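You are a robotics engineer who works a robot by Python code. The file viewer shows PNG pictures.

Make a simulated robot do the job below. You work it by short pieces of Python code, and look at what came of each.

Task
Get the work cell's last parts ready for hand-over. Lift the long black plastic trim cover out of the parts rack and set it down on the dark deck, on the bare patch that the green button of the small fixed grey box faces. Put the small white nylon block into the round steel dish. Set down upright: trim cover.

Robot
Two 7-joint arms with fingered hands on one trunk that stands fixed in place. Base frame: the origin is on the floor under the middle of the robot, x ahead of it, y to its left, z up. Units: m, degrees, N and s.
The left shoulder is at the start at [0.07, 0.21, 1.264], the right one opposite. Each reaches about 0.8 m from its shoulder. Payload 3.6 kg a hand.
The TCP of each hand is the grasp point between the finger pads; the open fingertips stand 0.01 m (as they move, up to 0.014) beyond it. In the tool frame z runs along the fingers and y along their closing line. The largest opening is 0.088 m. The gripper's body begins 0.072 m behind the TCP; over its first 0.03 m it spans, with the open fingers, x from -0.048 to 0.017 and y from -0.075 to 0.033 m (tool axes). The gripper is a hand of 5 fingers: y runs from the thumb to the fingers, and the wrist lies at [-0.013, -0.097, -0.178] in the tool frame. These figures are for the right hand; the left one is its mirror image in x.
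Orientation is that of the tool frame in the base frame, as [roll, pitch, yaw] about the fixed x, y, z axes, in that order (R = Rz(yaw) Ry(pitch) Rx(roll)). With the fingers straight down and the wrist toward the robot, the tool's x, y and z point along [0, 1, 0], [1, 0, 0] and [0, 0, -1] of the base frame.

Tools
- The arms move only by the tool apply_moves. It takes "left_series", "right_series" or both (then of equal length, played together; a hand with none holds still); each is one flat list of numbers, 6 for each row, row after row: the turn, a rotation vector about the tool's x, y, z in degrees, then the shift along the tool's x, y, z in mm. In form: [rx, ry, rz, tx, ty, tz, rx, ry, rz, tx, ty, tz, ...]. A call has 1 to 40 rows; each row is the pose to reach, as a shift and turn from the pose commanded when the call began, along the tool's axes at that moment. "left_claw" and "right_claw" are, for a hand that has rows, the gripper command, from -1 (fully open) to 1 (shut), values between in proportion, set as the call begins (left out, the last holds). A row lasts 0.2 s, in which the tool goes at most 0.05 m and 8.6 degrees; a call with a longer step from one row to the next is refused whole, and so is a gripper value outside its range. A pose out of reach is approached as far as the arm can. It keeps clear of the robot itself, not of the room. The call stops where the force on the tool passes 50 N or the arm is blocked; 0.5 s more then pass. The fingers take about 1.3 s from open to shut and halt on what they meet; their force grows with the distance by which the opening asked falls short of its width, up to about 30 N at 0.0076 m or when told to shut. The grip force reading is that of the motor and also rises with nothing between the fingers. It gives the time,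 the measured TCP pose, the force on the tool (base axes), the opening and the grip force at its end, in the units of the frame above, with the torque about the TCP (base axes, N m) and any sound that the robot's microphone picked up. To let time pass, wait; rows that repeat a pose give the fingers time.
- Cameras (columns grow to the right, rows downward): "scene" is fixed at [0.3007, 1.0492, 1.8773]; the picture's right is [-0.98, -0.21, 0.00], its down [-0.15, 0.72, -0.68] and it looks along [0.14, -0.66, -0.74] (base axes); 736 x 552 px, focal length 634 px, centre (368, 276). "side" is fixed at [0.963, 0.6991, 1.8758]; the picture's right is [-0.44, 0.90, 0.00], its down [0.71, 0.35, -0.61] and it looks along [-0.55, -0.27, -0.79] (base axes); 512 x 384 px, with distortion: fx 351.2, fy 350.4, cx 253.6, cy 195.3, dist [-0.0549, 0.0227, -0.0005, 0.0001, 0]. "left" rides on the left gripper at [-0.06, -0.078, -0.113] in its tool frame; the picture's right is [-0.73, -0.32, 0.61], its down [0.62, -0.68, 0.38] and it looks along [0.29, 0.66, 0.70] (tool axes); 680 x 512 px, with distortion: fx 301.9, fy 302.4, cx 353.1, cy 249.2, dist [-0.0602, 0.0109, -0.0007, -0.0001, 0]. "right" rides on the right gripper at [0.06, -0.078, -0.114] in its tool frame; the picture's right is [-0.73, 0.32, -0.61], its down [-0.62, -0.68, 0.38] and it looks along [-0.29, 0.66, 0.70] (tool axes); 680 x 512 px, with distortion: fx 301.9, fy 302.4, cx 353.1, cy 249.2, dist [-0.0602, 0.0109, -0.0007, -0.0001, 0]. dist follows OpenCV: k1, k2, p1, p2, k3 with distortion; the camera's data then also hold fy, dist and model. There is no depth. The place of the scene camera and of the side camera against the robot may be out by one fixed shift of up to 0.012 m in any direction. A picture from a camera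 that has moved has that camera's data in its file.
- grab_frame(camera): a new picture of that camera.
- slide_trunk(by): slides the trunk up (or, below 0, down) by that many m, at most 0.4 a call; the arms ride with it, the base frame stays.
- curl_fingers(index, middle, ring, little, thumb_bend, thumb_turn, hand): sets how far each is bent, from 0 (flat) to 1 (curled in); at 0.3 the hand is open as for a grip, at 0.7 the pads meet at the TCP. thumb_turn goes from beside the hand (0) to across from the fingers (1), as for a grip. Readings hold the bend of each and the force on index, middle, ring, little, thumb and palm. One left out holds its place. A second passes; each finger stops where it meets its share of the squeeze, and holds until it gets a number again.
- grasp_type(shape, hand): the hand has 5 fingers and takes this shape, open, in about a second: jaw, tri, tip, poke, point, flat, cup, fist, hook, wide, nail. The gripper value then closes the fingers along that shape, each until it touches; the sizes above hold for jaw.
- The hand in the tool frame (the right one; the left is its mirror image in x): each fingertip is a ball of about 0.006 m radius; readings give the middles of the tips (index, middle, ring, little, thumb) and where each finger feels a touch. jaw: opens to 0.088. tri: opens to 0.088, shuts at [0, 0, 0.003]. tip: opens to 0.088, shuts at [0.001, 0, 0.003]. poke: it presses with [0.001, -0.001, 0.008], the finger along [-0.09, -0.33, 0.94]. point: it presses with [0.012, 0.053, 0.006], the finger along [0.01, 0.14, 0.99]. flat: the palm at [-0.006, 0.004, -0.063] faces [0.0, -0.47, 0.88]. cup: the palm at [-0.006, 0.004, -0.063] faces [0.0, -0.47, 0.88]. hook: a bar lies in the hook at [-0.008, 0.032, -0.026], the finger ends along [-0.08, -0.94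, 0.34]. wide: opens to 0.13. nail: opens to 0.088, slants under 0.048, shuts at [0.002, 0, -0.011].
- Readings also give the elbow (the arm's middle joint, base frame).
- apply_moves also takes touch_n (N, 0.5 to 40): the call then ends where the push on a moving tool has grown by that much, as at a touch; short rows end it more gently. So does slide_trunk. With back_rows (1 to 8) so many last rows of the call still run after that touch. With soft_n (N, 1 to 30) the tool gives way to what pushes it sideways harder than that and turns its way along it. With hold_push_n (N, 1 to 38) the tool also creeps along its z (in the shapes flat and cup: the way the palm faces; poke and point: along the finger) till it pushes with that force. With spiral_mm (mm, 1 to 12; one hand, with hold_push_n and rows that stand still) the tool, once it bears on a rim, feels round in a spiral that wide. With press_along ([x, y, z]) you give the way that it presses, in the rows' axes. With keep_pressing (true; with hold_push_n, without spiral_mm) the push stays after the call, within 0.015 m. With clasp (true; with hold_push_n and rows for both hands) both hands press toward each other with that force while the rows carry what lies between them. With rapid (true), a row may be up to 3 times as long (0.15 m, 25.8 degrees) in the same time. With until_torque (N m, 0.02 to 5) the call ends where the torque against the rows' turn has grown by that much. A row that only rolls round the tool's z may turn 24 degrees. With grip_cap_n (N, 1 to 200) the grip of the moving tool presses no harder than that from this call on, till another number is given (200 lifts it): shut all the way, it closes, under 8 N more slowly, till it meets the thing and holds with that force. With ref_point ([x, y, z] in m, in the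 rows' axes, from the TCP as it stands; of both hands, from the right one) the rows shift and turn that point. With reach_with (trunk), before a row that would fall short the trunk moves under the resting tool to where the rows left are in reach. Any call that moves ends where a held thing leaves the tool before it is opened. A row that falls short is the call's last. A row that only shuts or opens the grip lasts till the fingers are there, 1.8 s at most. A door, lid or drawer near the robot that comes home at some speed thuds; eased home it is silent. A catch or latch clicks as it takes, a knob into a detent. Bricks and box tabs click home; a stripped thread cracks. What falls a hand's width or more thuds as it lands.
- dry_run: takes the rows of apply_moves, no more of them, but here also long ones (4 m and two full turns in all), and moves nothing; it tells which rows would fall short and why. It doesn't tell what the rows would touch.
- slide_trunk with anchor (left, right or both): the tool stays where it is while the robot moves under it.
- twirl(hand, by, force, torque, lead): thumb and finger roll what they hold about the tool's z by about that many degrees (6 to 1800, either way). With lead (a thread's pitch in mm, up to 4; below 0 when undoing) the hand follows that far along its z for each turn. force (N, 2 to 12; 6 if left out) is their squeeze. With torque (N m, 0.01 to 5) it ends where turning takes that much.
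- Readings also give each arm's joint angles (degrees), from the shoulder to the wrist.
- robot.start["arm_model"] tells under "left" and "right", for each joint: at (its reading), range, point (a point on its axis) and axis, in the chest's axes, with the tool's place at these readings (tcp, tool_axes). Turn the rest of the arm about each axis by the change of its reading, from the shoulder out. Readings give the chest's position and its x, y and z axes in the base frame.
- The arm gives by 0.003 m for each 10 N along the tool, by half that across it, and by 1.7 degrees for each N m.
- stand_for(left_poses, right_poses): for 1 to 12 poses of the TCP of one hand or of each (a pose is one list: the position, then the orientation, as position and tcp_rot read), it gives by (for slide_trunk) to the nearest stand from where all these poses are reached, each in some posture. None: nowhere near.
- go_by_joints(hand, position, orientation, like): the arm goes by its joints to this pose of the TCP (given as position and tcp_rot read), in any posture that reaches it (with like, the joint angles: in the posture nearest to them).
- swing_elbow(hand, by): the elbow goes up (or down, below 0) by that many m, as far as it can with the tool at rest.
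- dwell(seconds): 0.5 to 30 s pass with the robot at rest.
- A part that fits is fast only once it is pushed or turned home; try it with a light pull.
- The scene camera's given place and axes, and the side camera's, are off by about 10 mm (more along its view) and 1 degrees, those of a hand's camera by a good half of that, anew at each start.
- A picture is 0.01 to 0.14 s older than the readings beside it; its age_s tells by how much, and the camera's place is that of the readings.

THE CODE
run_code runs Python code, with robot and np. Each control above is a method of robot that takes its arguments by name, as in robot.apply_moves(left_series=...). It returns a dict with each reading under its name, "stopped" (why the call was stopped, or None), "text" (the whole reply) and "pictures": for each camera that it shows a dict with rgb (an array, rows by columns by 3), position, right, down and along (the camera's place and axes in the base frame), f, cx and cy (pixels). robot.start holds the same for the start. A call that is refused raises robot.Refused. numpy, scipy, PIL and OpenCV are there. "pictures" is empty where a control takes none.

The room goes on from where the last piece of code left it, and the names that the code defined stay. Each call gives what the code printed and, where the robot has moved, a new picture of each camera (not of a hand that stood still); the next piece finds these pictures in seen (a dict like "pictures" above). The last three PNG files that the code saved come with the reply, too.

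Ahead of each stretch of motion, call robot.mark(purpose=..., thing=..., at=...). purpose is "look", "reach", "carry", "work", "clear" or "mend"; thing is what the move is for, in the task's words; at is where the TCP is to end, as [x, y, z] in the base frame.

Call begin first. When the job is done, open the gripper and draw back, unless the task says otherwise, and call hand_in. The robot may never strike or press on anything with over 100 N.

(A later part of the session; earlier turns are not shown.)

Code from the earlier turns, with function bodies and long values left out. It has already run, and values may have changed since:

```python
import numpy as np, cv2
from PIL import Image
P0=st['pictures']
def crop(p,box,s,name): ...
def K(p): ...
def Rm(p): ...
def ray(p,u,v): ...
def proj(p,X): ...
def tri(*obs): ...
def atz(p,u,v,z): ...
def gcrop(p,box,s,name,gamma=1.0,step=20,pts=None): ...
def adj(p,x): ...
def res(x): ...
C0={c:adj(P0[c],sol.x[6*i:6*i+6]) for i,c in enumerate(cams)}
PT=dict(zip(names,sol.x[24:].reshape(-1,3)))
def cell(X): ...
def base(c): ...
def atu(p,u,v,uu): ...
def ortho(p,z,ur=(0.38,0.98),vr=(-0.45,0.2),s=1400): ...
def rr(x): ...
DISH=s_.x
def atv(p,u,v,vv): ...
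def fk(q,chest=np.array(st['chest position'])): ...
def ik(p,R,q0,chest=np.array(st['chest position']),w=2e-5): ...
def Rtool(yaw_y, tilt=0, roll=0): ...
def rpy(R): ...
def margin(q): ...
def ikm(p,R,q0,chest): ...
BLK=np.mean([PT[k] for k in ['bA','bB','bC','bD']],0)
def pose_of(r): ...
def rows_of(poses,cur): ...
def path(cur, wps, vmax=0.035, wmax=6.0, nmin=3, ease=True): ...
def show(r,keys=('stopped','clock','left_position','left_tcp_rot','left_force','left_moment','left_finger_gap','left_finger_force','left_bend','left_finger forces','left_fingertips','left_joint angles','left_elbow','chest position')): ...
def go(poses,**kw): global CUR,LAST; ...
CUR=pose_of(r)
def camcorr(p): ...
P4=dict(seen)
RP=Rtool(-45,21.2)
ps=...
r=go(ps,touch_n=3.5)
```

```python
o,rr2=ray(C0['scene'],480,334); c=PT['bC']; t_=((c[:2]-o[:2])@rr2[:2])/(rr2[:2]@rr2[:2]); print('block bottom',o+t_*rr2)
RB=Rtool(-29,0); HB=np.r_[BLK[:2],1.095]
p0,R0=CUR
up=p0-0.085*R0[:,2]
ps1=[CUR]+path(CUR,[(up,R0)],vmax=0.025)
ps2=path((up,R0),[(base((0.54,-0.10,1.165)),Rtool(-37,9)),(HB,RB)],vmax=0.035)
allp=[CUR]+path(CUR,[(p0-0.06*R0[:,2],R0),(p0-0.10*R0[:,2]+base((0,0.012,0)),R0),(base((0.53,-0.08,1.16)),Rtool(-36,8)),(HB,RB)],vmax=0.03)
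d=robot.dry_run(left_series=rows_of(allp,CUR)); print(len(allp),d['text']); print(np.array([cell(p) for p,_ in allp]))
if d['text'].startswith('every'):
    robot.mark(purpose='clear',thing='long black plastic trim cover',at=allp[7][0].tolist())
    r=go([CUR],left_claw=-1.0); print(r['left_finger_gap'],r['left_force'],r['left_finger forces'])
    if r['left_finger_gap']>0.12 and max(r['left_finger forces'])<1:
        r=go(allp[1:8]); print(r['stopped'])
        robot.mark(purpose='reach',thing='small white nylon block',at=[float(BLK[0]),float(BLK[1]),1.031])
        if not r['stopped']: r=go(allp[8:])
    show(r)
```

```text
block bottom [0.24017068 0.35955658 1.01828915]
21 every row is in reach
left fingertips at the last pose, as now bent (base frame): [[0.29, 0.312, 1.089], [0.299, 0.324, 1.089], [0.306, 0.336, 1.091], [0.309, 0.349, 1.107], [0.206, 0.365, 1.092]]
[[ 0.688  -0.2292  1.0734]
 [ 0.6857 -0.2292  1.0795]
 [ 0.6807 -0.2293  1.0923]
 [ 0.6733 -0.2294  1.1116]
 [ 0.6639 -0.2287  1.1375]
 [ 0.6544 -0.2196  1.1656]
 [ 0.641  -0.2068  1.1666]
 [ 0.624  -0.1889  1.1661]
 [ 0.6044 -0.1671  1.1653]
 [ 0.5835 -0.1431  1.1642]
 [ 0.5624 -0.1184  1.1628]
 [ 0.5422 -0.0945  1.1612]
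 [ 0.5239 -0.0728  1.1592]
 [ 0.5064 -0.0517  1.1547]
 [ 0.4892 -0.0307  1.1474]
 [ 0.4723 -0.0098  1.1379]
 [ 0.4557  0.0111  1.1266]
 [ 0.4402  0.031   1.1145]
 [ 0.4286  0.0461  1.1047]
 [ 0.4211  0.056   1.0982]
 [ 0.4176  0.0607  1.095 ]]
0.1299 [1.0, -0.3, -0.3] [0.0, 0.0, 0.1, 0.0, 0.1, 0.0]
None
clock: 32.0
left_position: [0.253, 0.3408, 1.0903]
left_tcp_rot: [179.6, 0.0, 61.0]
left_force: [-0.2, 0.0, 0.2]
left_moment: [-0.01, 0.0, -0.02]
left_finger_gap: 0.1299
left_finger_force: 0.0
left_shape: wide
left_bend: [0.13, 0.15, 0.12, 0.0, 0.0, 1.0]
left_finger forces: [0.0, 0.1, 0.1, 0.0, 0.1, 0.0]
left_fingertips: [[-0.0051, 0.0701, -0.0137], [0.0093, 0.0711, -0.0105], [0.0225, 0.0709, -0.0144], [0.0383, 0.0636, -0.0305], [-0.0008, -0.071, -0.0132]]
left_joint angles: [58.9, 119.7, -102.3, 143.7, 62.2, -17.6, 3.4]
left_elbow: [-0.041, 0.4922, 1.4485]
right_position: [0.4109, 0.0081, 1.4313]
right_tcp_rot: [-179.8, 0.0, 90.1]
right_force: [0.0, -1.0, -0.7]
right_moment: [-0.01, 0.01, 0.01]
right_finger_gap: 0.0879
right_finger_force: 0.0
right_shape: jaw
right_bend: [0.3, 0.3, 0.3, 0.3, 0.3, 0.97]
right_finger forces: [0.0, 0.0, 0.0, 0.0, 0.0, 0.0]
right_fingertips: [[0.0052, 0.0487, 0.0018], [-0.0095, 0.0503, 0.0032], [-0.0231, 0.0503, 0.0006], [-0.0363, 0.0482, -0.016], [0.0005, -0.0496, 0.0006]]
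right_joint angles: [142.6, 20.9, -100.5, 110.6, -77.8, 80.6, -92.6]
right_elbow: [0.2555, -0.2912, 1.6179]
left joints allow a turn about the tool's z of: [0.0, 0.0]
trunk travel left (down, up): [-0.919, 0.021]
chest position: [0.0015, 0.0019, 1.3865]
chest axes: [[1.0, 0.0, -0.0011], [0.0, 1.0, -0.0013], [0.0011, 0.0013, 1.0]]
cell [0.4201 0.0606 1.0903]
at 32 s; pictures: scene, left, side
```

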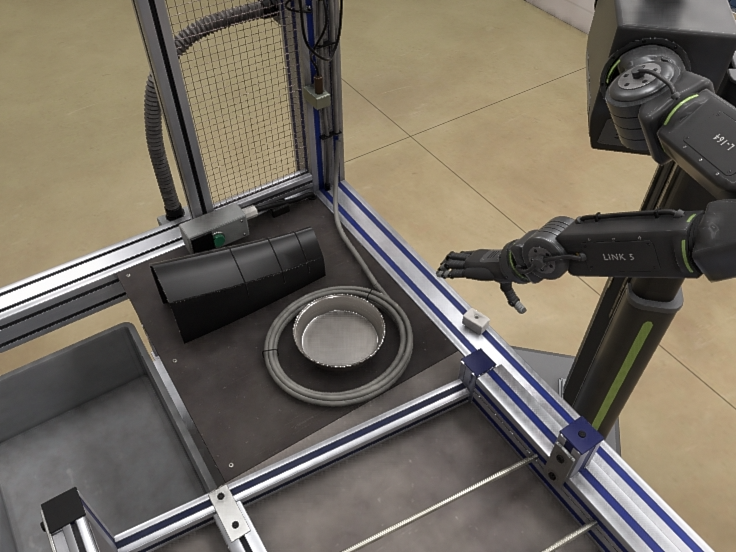

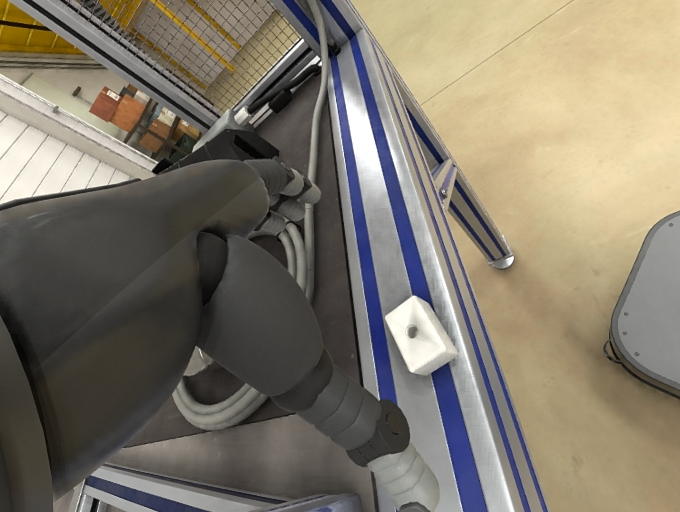

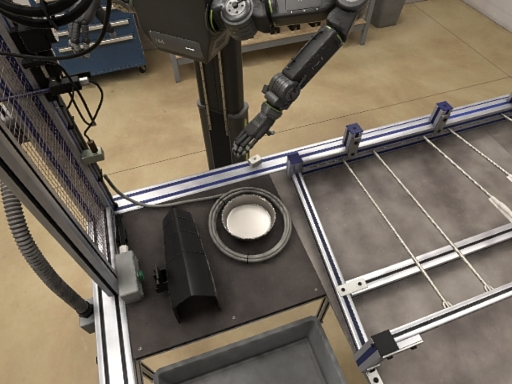

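```python
P5=dict(seen); L5=camcorr(P5['left'])
ks=['bA','bB','bC','bD']
gcrop(P5['left'],(360,270,490,400),7,'a.png',1.6,10,pts=proj(L5,[PT[k] for k in ks]))
print(proj(L5,[PT[k] for k in ks]))
d=robot.dry_run(left_series=[0,0,0,0,0,0]); print(d['text'])
m=pose_of(LAST); print(np.round(m[0]+np.array(LAST['left_fingertips'])@m[1].T,4))
```

```text
[[415.99177951 289.78191323]
 [447.31578005 342.90296759]
 [411.18067171 366.04044941]
 [385.37020054 312.06988508]]
every row is in reach
left fingertips at the last pose, as now bent (base frame): [[0.31, 0.301, 1.105], [0.318, 0.313, 1.103], [0.325, 0.325, 1.106], [0.326, 0.342, 1.122], [0.189, 0.374, 1.105]]
[[0.3118 0.3024 1.1045]
 [0.3196 0.3145 1.1013]
 [0.3258 0.3262 1.1052]
 [0.327  0.3436 1.1212]
 [0.1904 0.3746 1.103 ]]
at 32 s; pictures: scene, side, a.png
```

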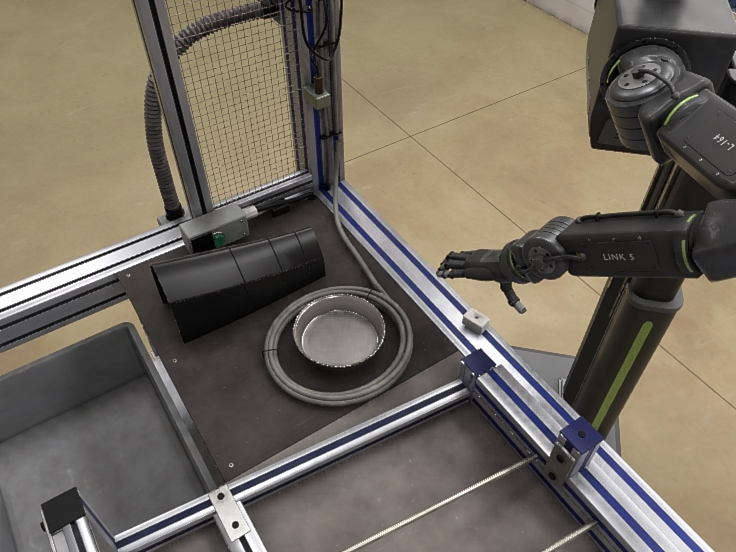

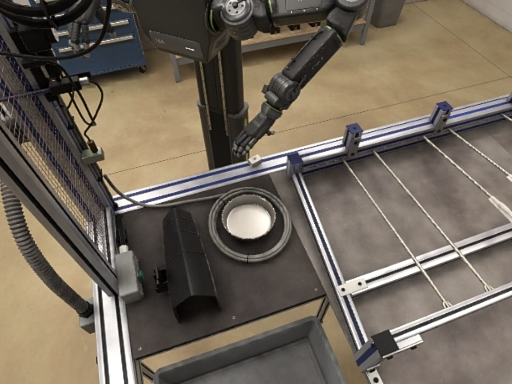

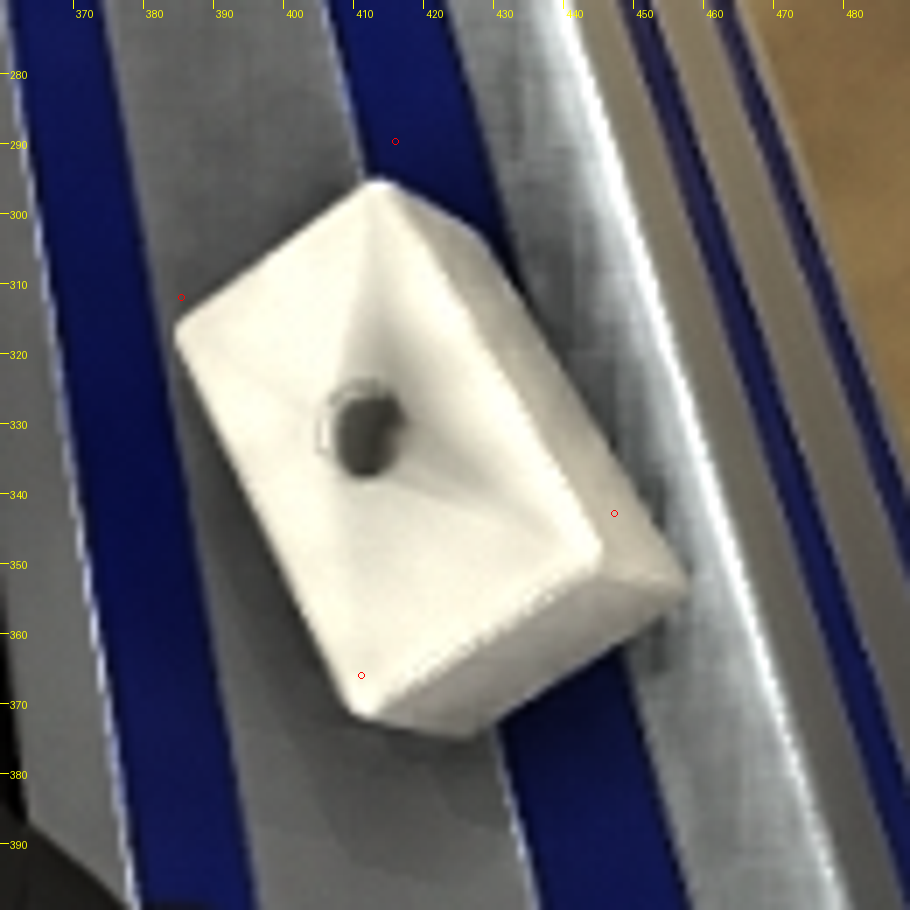

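```python
cs=np.array([atz(L5,*uv,1.037) for uv in [(413.3,294.3),(445.5,349),(410.5,372),(384,316.5)]]); print(np.round(cs,4),cs.mean(0))
ax=(cs[0]-cs[1]+cs[3]-cs[2]); yb=np.degrees(np.arctan2(ax[1],ax[0])); print(yb,np.linalg.norm(ax)/2)
Bc=0.7*cs.mean(0)+0.3*BLK
RB=Rtool(-29.3,0); GB=np.r_[Bc[:2],1.0325]-0.002*RB[:,0]
robot.mark(purpose='reach',thing='small white nylon block',at=GB.tolist())
r=robot.grasp_type(shape='tri',hand='left'); print(r['left_fingertips'],r['left_position'])
m=pose_of(r); CUR=(m[0]+[-0.001,-0.001,0.001],m[1])
r=go(path(CUR,[(GB+[0,0,0.002],RB)],vmax=0.012),left_claw=-0.4,touch_n=4); show(r); print(GB)
```

```text
[[0.2618 0.3219 1.037 ]
 [0.2272 0.3408 1.037 ]
 [0.2393 0.3627 1.037 ]
 [0.2738 0.3437 1.037 ]] [0.25052708 0.34230323 1.037     ]
-28.742089789208833 0.03940996119748893
[[-0.0068, 0.0498, 0.0015], [0.0079, 0.051, 0.0031], [0.0222, -0.0062, -0.0443], [0.031, -0.0073, -0.0463], [-0.0003, -0.0509, 0.0007]] [0.253, 0.3411, 1.0904]
clock: 35.7
left_position: [0.2492, 0.3391, 1.0354]
left_tcp_rot: [-179.8, 0.1, 60.8]
left_force: [-0.1, 0.0, 0.3]
left_moment: [-0.06, -0.02, -0.02]
left_finger_gap: 0.0625
left_finger_force: 0.1
left_shape: tri
left_bend: [0.42, 0.42, 0.95, 0.96, 0.41, 0.99]
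left_finger forces: [0.0, 0.1, 0.0, 0.0, 0.0, 0.0]
left_fingertips: [[-0.0071, 0.0364, 0.0037], [0.0078, 0.0371, 0.0033], [0.0212, -0.0057, -0.0461], [0.0297, -0.0063, -0.0507], [-0.0012, -0.0371, 0.0025]]
left_joint angles: [71.0, 113.2, -121.4, 137.6, 43.4, -16.9, 14.8]
left_elbow: [-0.0266, 0.5021, 1.4042]
right_position: [0.4109, 0.0082, 1.4313]
right_tcp_rot: [-179.8, 0.0, 90.1]
right_force: [1.0, -0.5, 0.1]
right_moment: [-0.01, -0.01, -0.02]
right_finger_gap: 0.0879
right_finger_force: 0.2
right_shape: jaw
right_bend: [0.3, 0.3, 0.3, 0.3, 0.3, 0.97]
right_finger forces: [0.0, 0.1, 0.1, 0.1, 0.0, 0.0]
right_fingertips: [[0.0052, 0.0487, 0.0018], [-0.0095, 0.0503, 0.0032], [-0.0231, 0.0503, 0.0006], [-0.0363, 0.0482, -0.016], [0.0005, -0.0496, 0.0006]]
right_joint angles: [142.6, 20.9, -100.5, 110.7, -77.8, 80.6, -92.6]
right_elbow: [0.2555, -0.2912, 1.6179]
left joints allow a turn about the tool's z of: [0.0, -20.0]
trunk travel left (down, up): [-0.919, 0.021]
chest position: [0.0016, 0.0021, 1.3865]
chest axes: [[1.0, 0.0, -0.0013], [0.0, 1.0, -0.0014], [0.0013, 0.0014, 1.0]]
cell [0.4162 0.0621 1.0354]
[0.24975658 0.33958961 1.0325    ]
at 36 s; pictures: scene, left, side
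```

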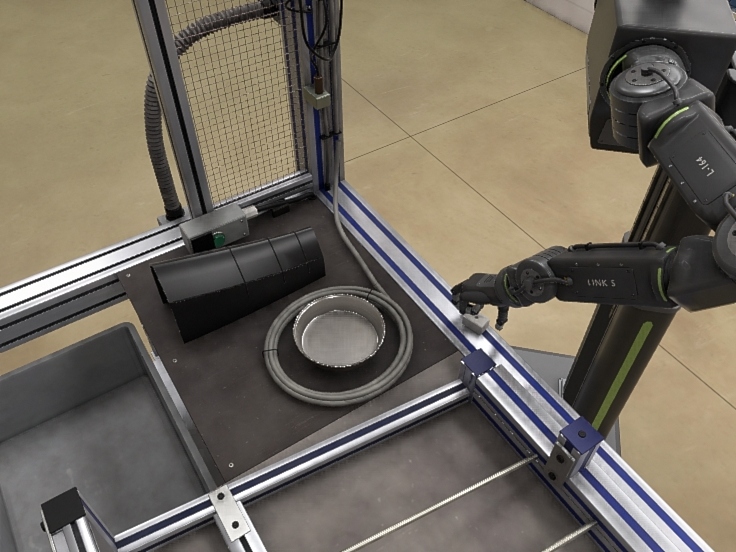

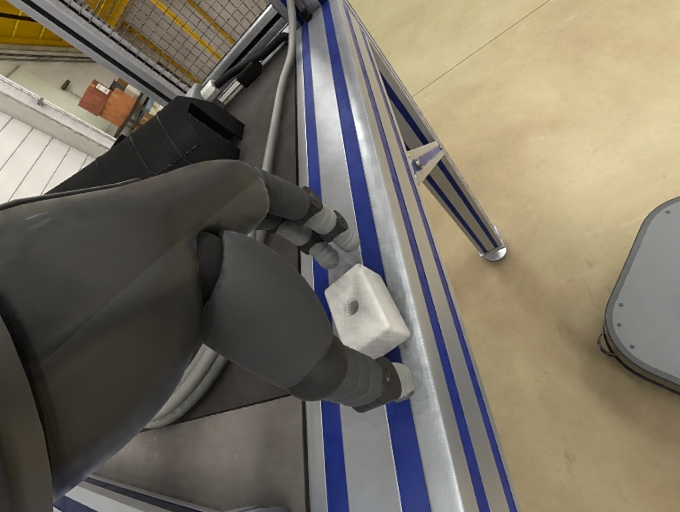

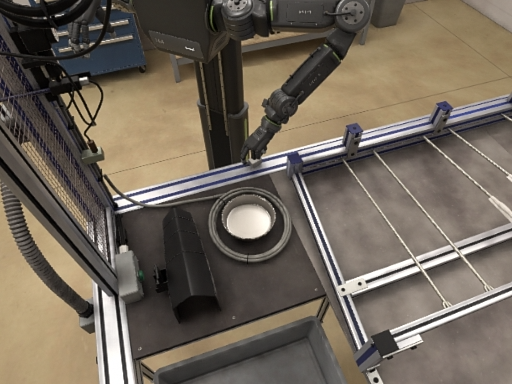

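```python
L6=camcorr(seen['left']); m=pose_of(LAST)
a_,d_=atz(L6,359,263,1.037),atz(L6,325,291,1.037)
print(np.round(m[1].T@(a_-m[0]),4),np.round(m[1].T@(d_-m[0]),4),np.round(m[1].T@(Bc-m[0]),4))
GB2=CUR[0]+0.0025*RB[:,0]+np.array([0,0,-0.003])
robot.mark(purpose='reach',thing='small white nylon block',at=GB2.tolist())
r=go([(GB2,RB)]*5,left_claw=1.0,grip_cap_n=12); show(r)
```

```text
[-0.0094  0.0174 -0.0016] [ 0.0154  0.0176 -0.0017] [ 0.0027  0.0002 -0.0015]
clock: 37.3
left_position: [0.2501, 0.3429, 1.0334]
left_tcp_rot: [-179.8, 0.1, 60.8]
left_force: [0.6, 0.9, 0.4]
left_mean force: [0.14, -0.18, -0.07]
left_moment: [-0.03, -0.01, 0.01]
left_finger_gap: 0.0351
left_finger_force: 11.5
left_shape: tri
left_bend: [0.55, 0.55, 0.96, 0.97, 0.53, 1.0]
left_finger forces: [2.8, 3.2, 0.0, 0.0, 5.9, 0.1]
left_fingertips: [[-0.007, 0.0217, 0.0023], [0.0062, 0.0214, 0.0029], [0.0205, -0.0062, -0.0484], [0.0318, -0.0057, -0.0517], [-0.0005, -0.0275, 0.002]]
left_touch: [[-0.0069, 0.0185, 0.0031], [0.0069, 0.0174, 0.003], -, -, [-0.0001, -0.0224, 0.0022]]
left_joint angles: [71.0, 112.7, -121.7, 136.7, 43.3, -16.3, 14.8]
left_elbow: [-0.028, 0.5039, 1.4031]
right_position: [0.4109, 0.0081, 1.4313]
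right_tcp_rot: [-179.8, 0.0, 90.1]
right_force: [-0.1, 0.1, 0.0]
right_mean force: [-0.24, 0.08, 0.04]
right_moment: [0.02, 0.01, 0.0]
right_finger_gap: 0.0879
right_finger_force: 0.1
right_shape: jaw
right_bend: [0.3, 0.3, 0.3, 0.3, 0.3, 0.97]
right_finger forces: [0.0, 0.0, 0.1, 0.0, 0.0, 0.0]
right_fingertips: [[0.0052, 0.0487, 0.0018], [-0.0095, 0.0503, 0.0032], [-0.0231, 0.0503, 0.0006], [-0.0363, 0.0482, -0.016], [0.0005, -0.0496, 0.0006]]
right_joint angles: [142.6, 20.9, -100.5, 110.7, -77.8, 80.6, -92.6]
right_elbow: [0.2555, -0.2912, 1.6179]
left joints allow a turn about the tool's z of: [0.0, -20.0]
trunk travel left (down, up): [-0.919, 0.021]
chest position: [0.0016, 0.002, 1.3864]
chest axes: [[1.0, 0.0, -0.0012], [0.0, 1.0, -0.0014], [0.0012, 0.0014, 1.0]]
cell [0.4195 0.0642 1.0334]
at 37 s; pictures: scene, left, side
```

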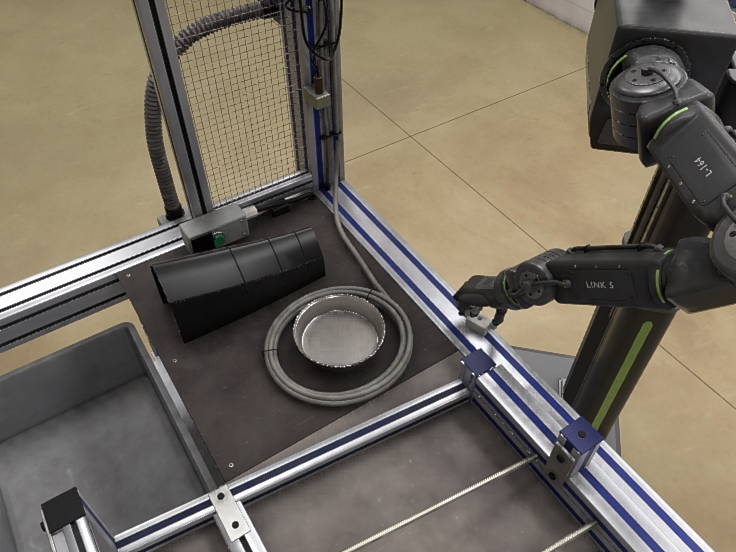

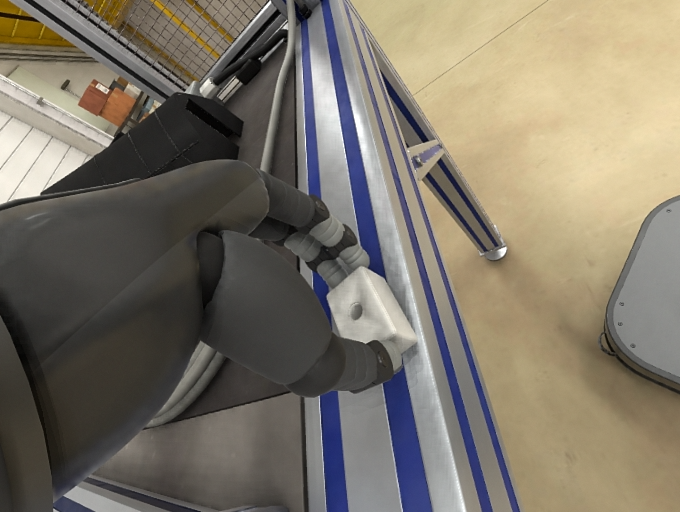

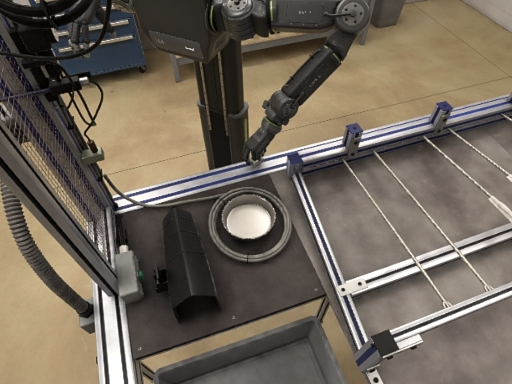

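```python
c0=cell(CUR[0]); dc_=cell(DISH[:3])
robot.mark(purpose='carry',thing='small white nylon block',at=[float(DISH[0]),float(DISH[1]),1.032])
W=[(base((c0[0]+0.003,c0[1]-0.001,1.06)),RB),(base((0.47,0.04,1.097)),RB),(base((0.60,-0.018,1.10)),RB),(base((dc_[0],dc_[1],1.072)),RB),(base((dc_[0],dc_[1],1.044)),RB)]
ps=path(CUR,W,vmax=0.025)
d=robot.dry_run(left_series=rows_of(ps,CUR)); print(len(ps),d['text'])
if d['text'].startswith('every'):
    r=go(ps); print(r['stopped'],r['left_finger_gap'],r['left_finger forces'],cell(r['left_position']))
    if not r['stopped'] and r['left_finger_gap']>0.03:
        r=go([(base((dc_[0],dc_[1],z)),RB) for z in np.arange(1.041,1.0255,-0.002)],touch_n=2.5)
    show(r)
```

```text
16 every row is in reach
left fingertips at the last pose, as now bent (base frame): [[0.486, 0.412, 1.041], [0.493, 0.424, 1.041], [0.476, 0.449, 1.092], [0.481, 0.458, 1.096], [0.447, 0.442, 1.042]]
None 0.0339 [6.0, 6.3, 0.0, 0.1, 11.8, 0.0] [ 0.6364 -0.0316  1.0461]
clock: 42.1
left_position: [0.4709, 0.4293, 1.0461]
left_tcp_rot: [-179.7, 0.0, 60.8]
left_force: [-0.5, 0.1, 2.5]
left_moment: [0.02, -0.02, 0.0]
left_finger_gap: 0.0339
left_finger_force: 12.0
left_shape: tri
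left_bend: [0.56, 0.56, 1.0, 1.0, 0.55, 1.0]
left_finger forces: [5.8, 6.3, 0.0, 0.0, 12.3, 0.1]
left_fingertips: [[-0.007, 0.0217, 0.0023], [0.0071, 0.0209, 0.0028], [0.0205, -0.0038, -0.0545], [0.0304, -0.0041, -0.06], [-0.0007, -0.0255, 0.0015]]
left_touch: [[-0.0062, 0.0186, 0.0033], [0.0072, 0.0179, 0.0034], -, -, [-0.0015, -0.0215, 0.002]]
left_joint angles: [56.5, 83.0, -82.0, 94.0, 103.5, -31.0, -30.9]
left_elbow: [0.1299, 0.5104, 1.3505]
right_position: [0.4109, 0.0083, 1.4312]
right_tcp_rot: [-179.8, 0.0, 90.1]
right_force: [0.4, 0.5, 0.0]
right_moment: [-0.01, 0.03, -0.02]
right_finger_gap: 0.0879
right_finger_force: 0.1
right_shape: jaw
right_bend: [0.3, 0.3, 0.3, 0.3, 0.3, 0.97]
right_finger forces: [0.1, 0.0, 0.0, 0.0, 0.0, 0.1]
right_fingertips: [[0.0052, 0.0487, 0.0018], [-0.0095, 0.0503, 0.0032], [-0.0231, 0.0503, 0.0006], [-0.0363, 0.0482, -0.016], [0.0005, -0.0496, 0.0006]]
right_joint angles: [142.8, 20.9, -100.3, 110.6, -77.6, 80.7, -92.7]
right_elbow: [0.2525, -0.2925, 1.618]
left joints allow a turn about the tool's z of: [70.0, 0.0]
trunk travel left (down, up): [-0.92, 0.02]
chest position: [0.0034, 0.0025, 1.3846]
chest axes: [[1.0, 0.0, -0.0019], [0.0, 1.0, -0.0015], [0.0019, 0.0015, 1.0]]
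stopped in row 2 (left hand): the force on the tool changed by as much as was asked; the commanded pose now lies on the row's line, as far along as the tool got
cell [ 0.6364 -0.0316  1.0461]
at 42 s; pictures: scene, left, side
```

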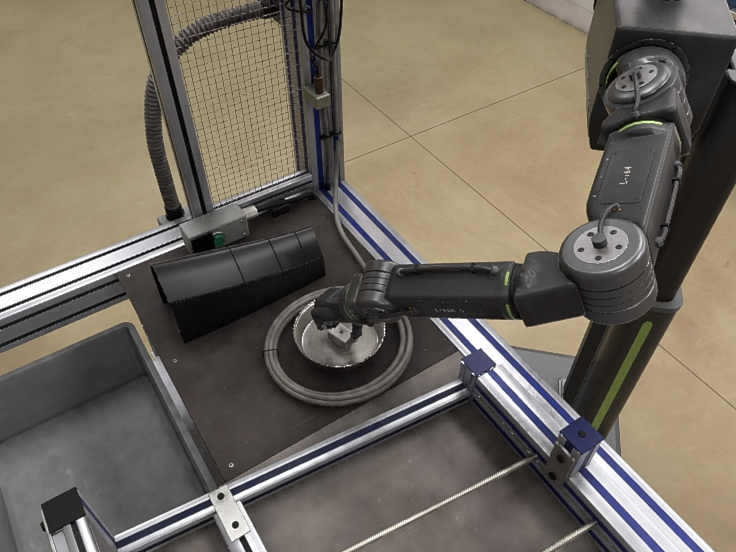

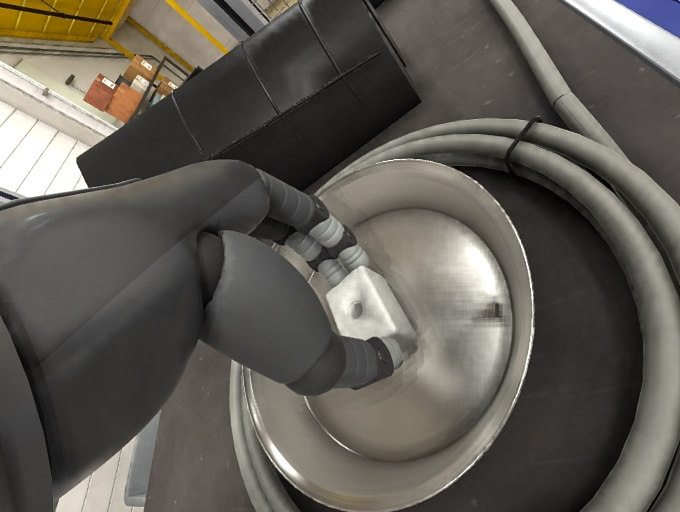

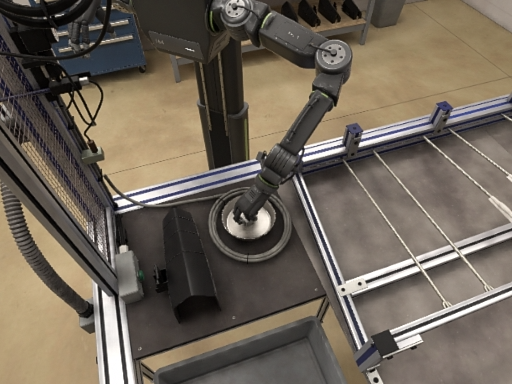

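```python
END=base((0.58,0.02,1.20))
robot.mark(purpose='clear',thing='small white nylon block',at=END.tolist())
r=go([CUR],left_claw=-0.45); print(r['left_finger_gap'],r['left_finger forces'],r['left_force'])
p0=CUR[0]
ps=path(CUR,[(p0+[0,0,0.05],RB),(END,RB)],vmax=0.03)
d=robot.dry_run(left_series=rows_of(ps,CUR)); print(d['text'])
if r['left_finger_gap']>0.055 and d['text'].startswith('every'):
    r=go(ps)
show(r)
```

```text
0.0642 [0.0, 0.0, 0.1, 0.0, 0.0, 0.0] [-0.4, 0.0, 0.8]
every row is in reach
left fingertips at the last pose, as now bent (base frame): [[0.423, 0.4, 1.196], [0.43, 0.412, 1.196], [0.399, 0.446, 1.246], [0.402, 0.454, 1.252], [0.36, 0.444, 1.196]]
clock: 45.8
left_position: [0.3953, 0.4236, 1.2012]
left_tcp_rot: [-179.7, -0.1, 60.8]
left_force: [0.0, 0.0, 0.1]
left_moment: [-0.03, 0.01, 0.01]
left_finger_gap: 0.0634
left_finger_force: 0.0
left_shape: tri
left_bend: [0.41, 0.41, 0.95, 0.96, 0.41, 0.99]
left_finger forces: [0.0, 0.0, 0.1, 0.1, 0.0, 0.0]
left_fingertips: [[-0.0072, 0.0366, 0.0033], [0.0062, 0.0381, 0.0028], [0.0208, -0.0063, -0.0461], [0.03, -0.0068, -0.052], [-0.0002, -0.0392, 0.002]]
left_joint angles: [65.0, 105.1, -70.8, 117.0, 106.4, -47.6, -22.3]
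left_elbow: [0.0253, 0.5139, 1.4146]
right_position: [0.4111, 0.0088, 1.4313]
right_tcp_rot: [-179.7, 0.0, 90.1]
right_force: [0.5, -0.4, -0.3]
right_moment: [0.02, -0.03, 0.0]
right_finger_gap: 0.0879
right_finger_force: 0.0
right_shape: jaw
right_bend: [0.3, 0.3, 0.3, 0.3, 0.3, 0.97]
right_finger forces: [0.1, 0.1, 0.0, 0.1, 0.1, 0.0]
right_fingertips: [[0.0052, 0.0487, 0.0018], [-0.0095, 0.0503, 0.0032], [-0.0231, 0.0503, 0.0006], [-0.0363, 0.0482, -0.016], [0.0005, -0.0496, 0.0006]]
right_joint angles: [142.7, 20.9, -100.4, 110.5, -77.7, 80.7, -92.8]
right_elbow: [0.2524, -0.291, 1.6175]
left joints allow a turn about the tool's z of: [50.0, -70.0]
trunk travel left (down, up): [-0.92, 0.02]
chest position: [0.0023, 0.0026, 1.3833]
chest axes: [[1.0, 0.0, -0.0018], [0.0, 1.0, -0.0016], [0.0018, 0.0016, 1.0]]
cell [0.5791 0.018  1.2012]
at 46 s; pictures: scene, left, side
```

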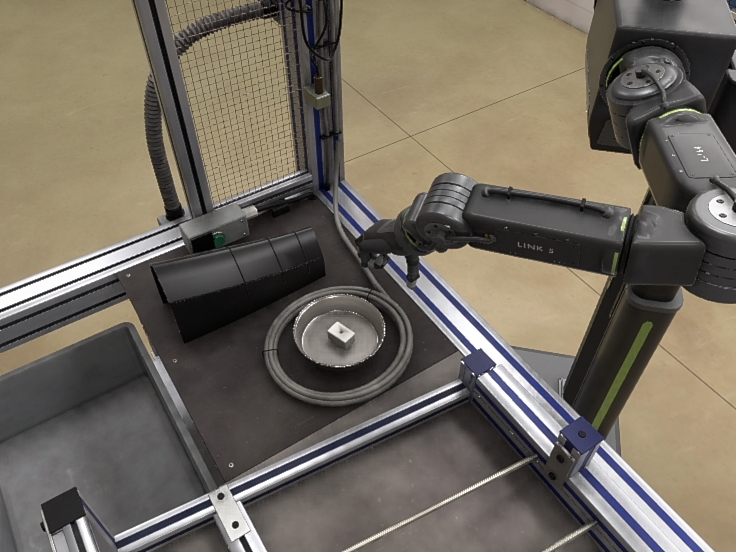

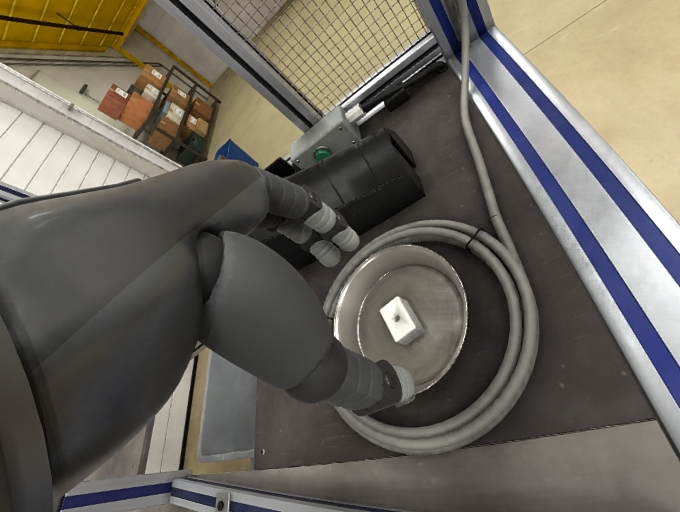

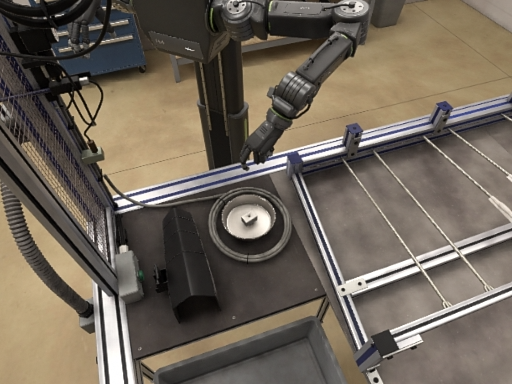

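```python
PF=dict(seen)
gcrop(PF['scene'],(130,190,420,410),4,'a.png',0.6,20)
gcrop(PF['side'],(110,180,300,340),6,'b.png',0.6,10)
for n,o in dict(farL=[(C0['scene'],183,341),(C0['side'],218.5,309.5)]).items():
    X,e=tri(*o); print(n,cell(X),e)
print('nearL',cell(atz(C0['scene'],325,275,1.014)),'farR',cell(atz(C0['side'],177,321.5,1.014)))
a=np.asarray(P0['scene']['rgb']).astype(float);b=np.asarray(PF['scene']['rgb']).astype(float);b*=a.mean()/b.mean()
Image.fromarray(np.clip(np.abs(a-b).mean(2)*4,0,255).astype(np.uint8)).save('c.png')
```

```text
farL [ 0.8546 -0.1832  1.0149] [0.0014, 0.0014]
nearL [ 0.5751 -0.1839  1.014 ] farR [ 0.849  -0.2879  1.014 ]
at 46 s; pictures: a.png, b.png, c.png
```

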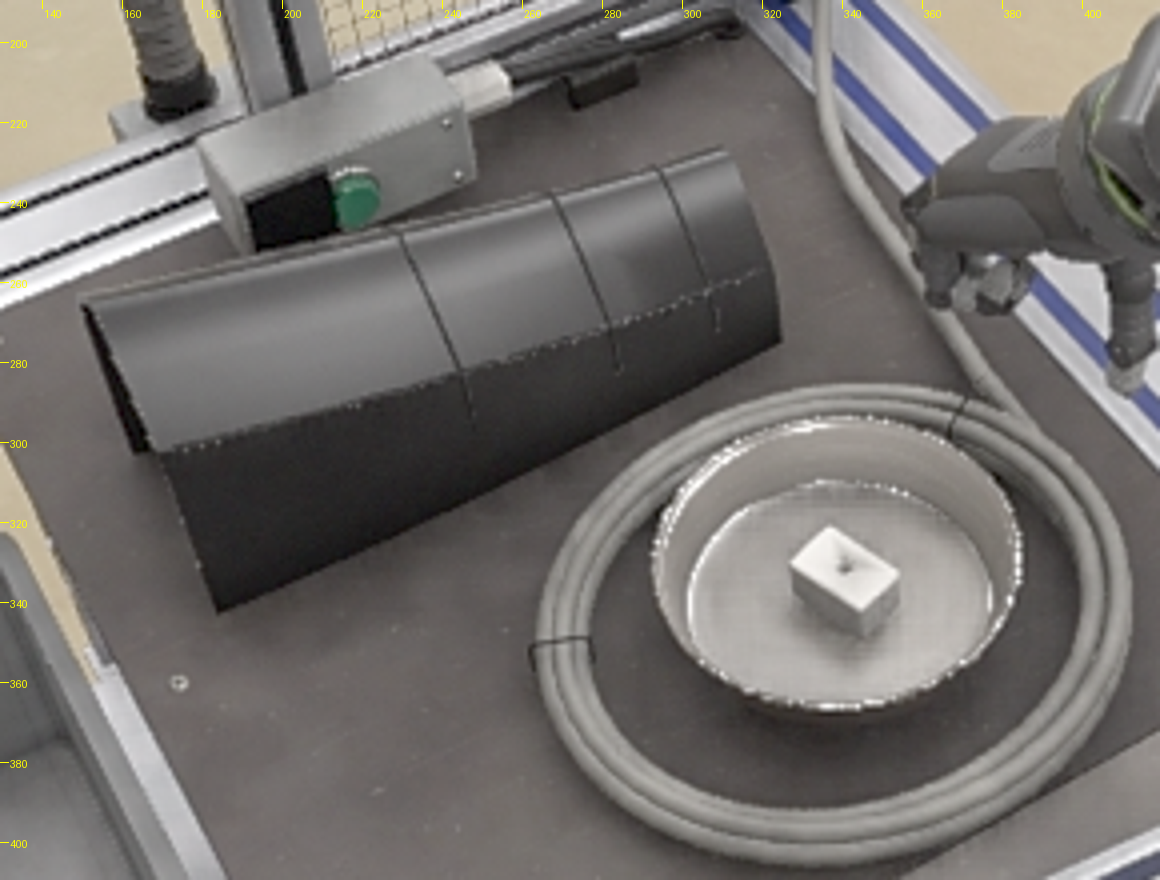

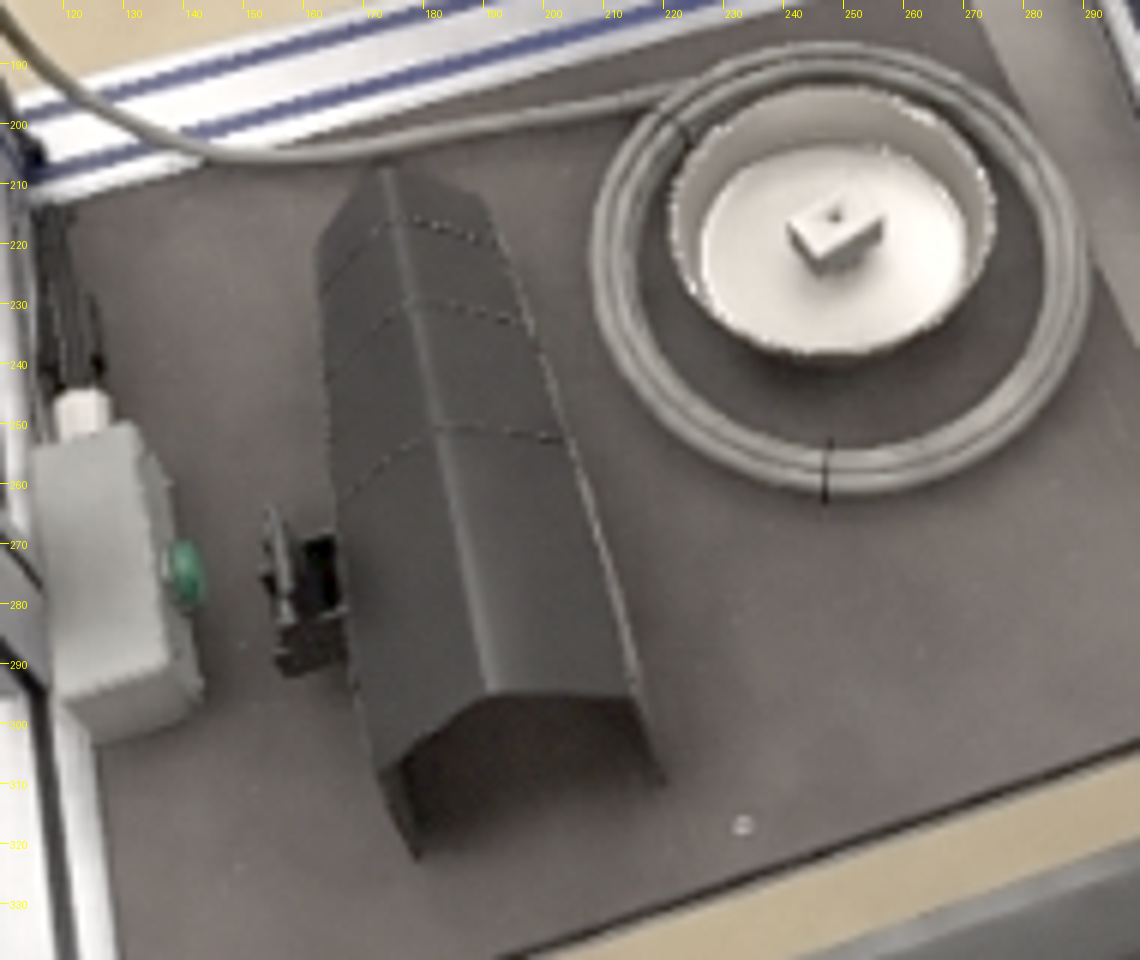

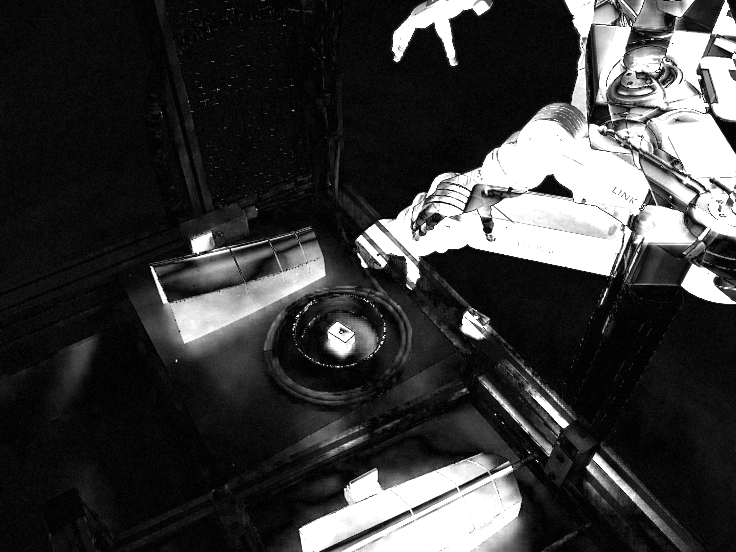

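Request:
hand_in()

```text
Handed in.
```

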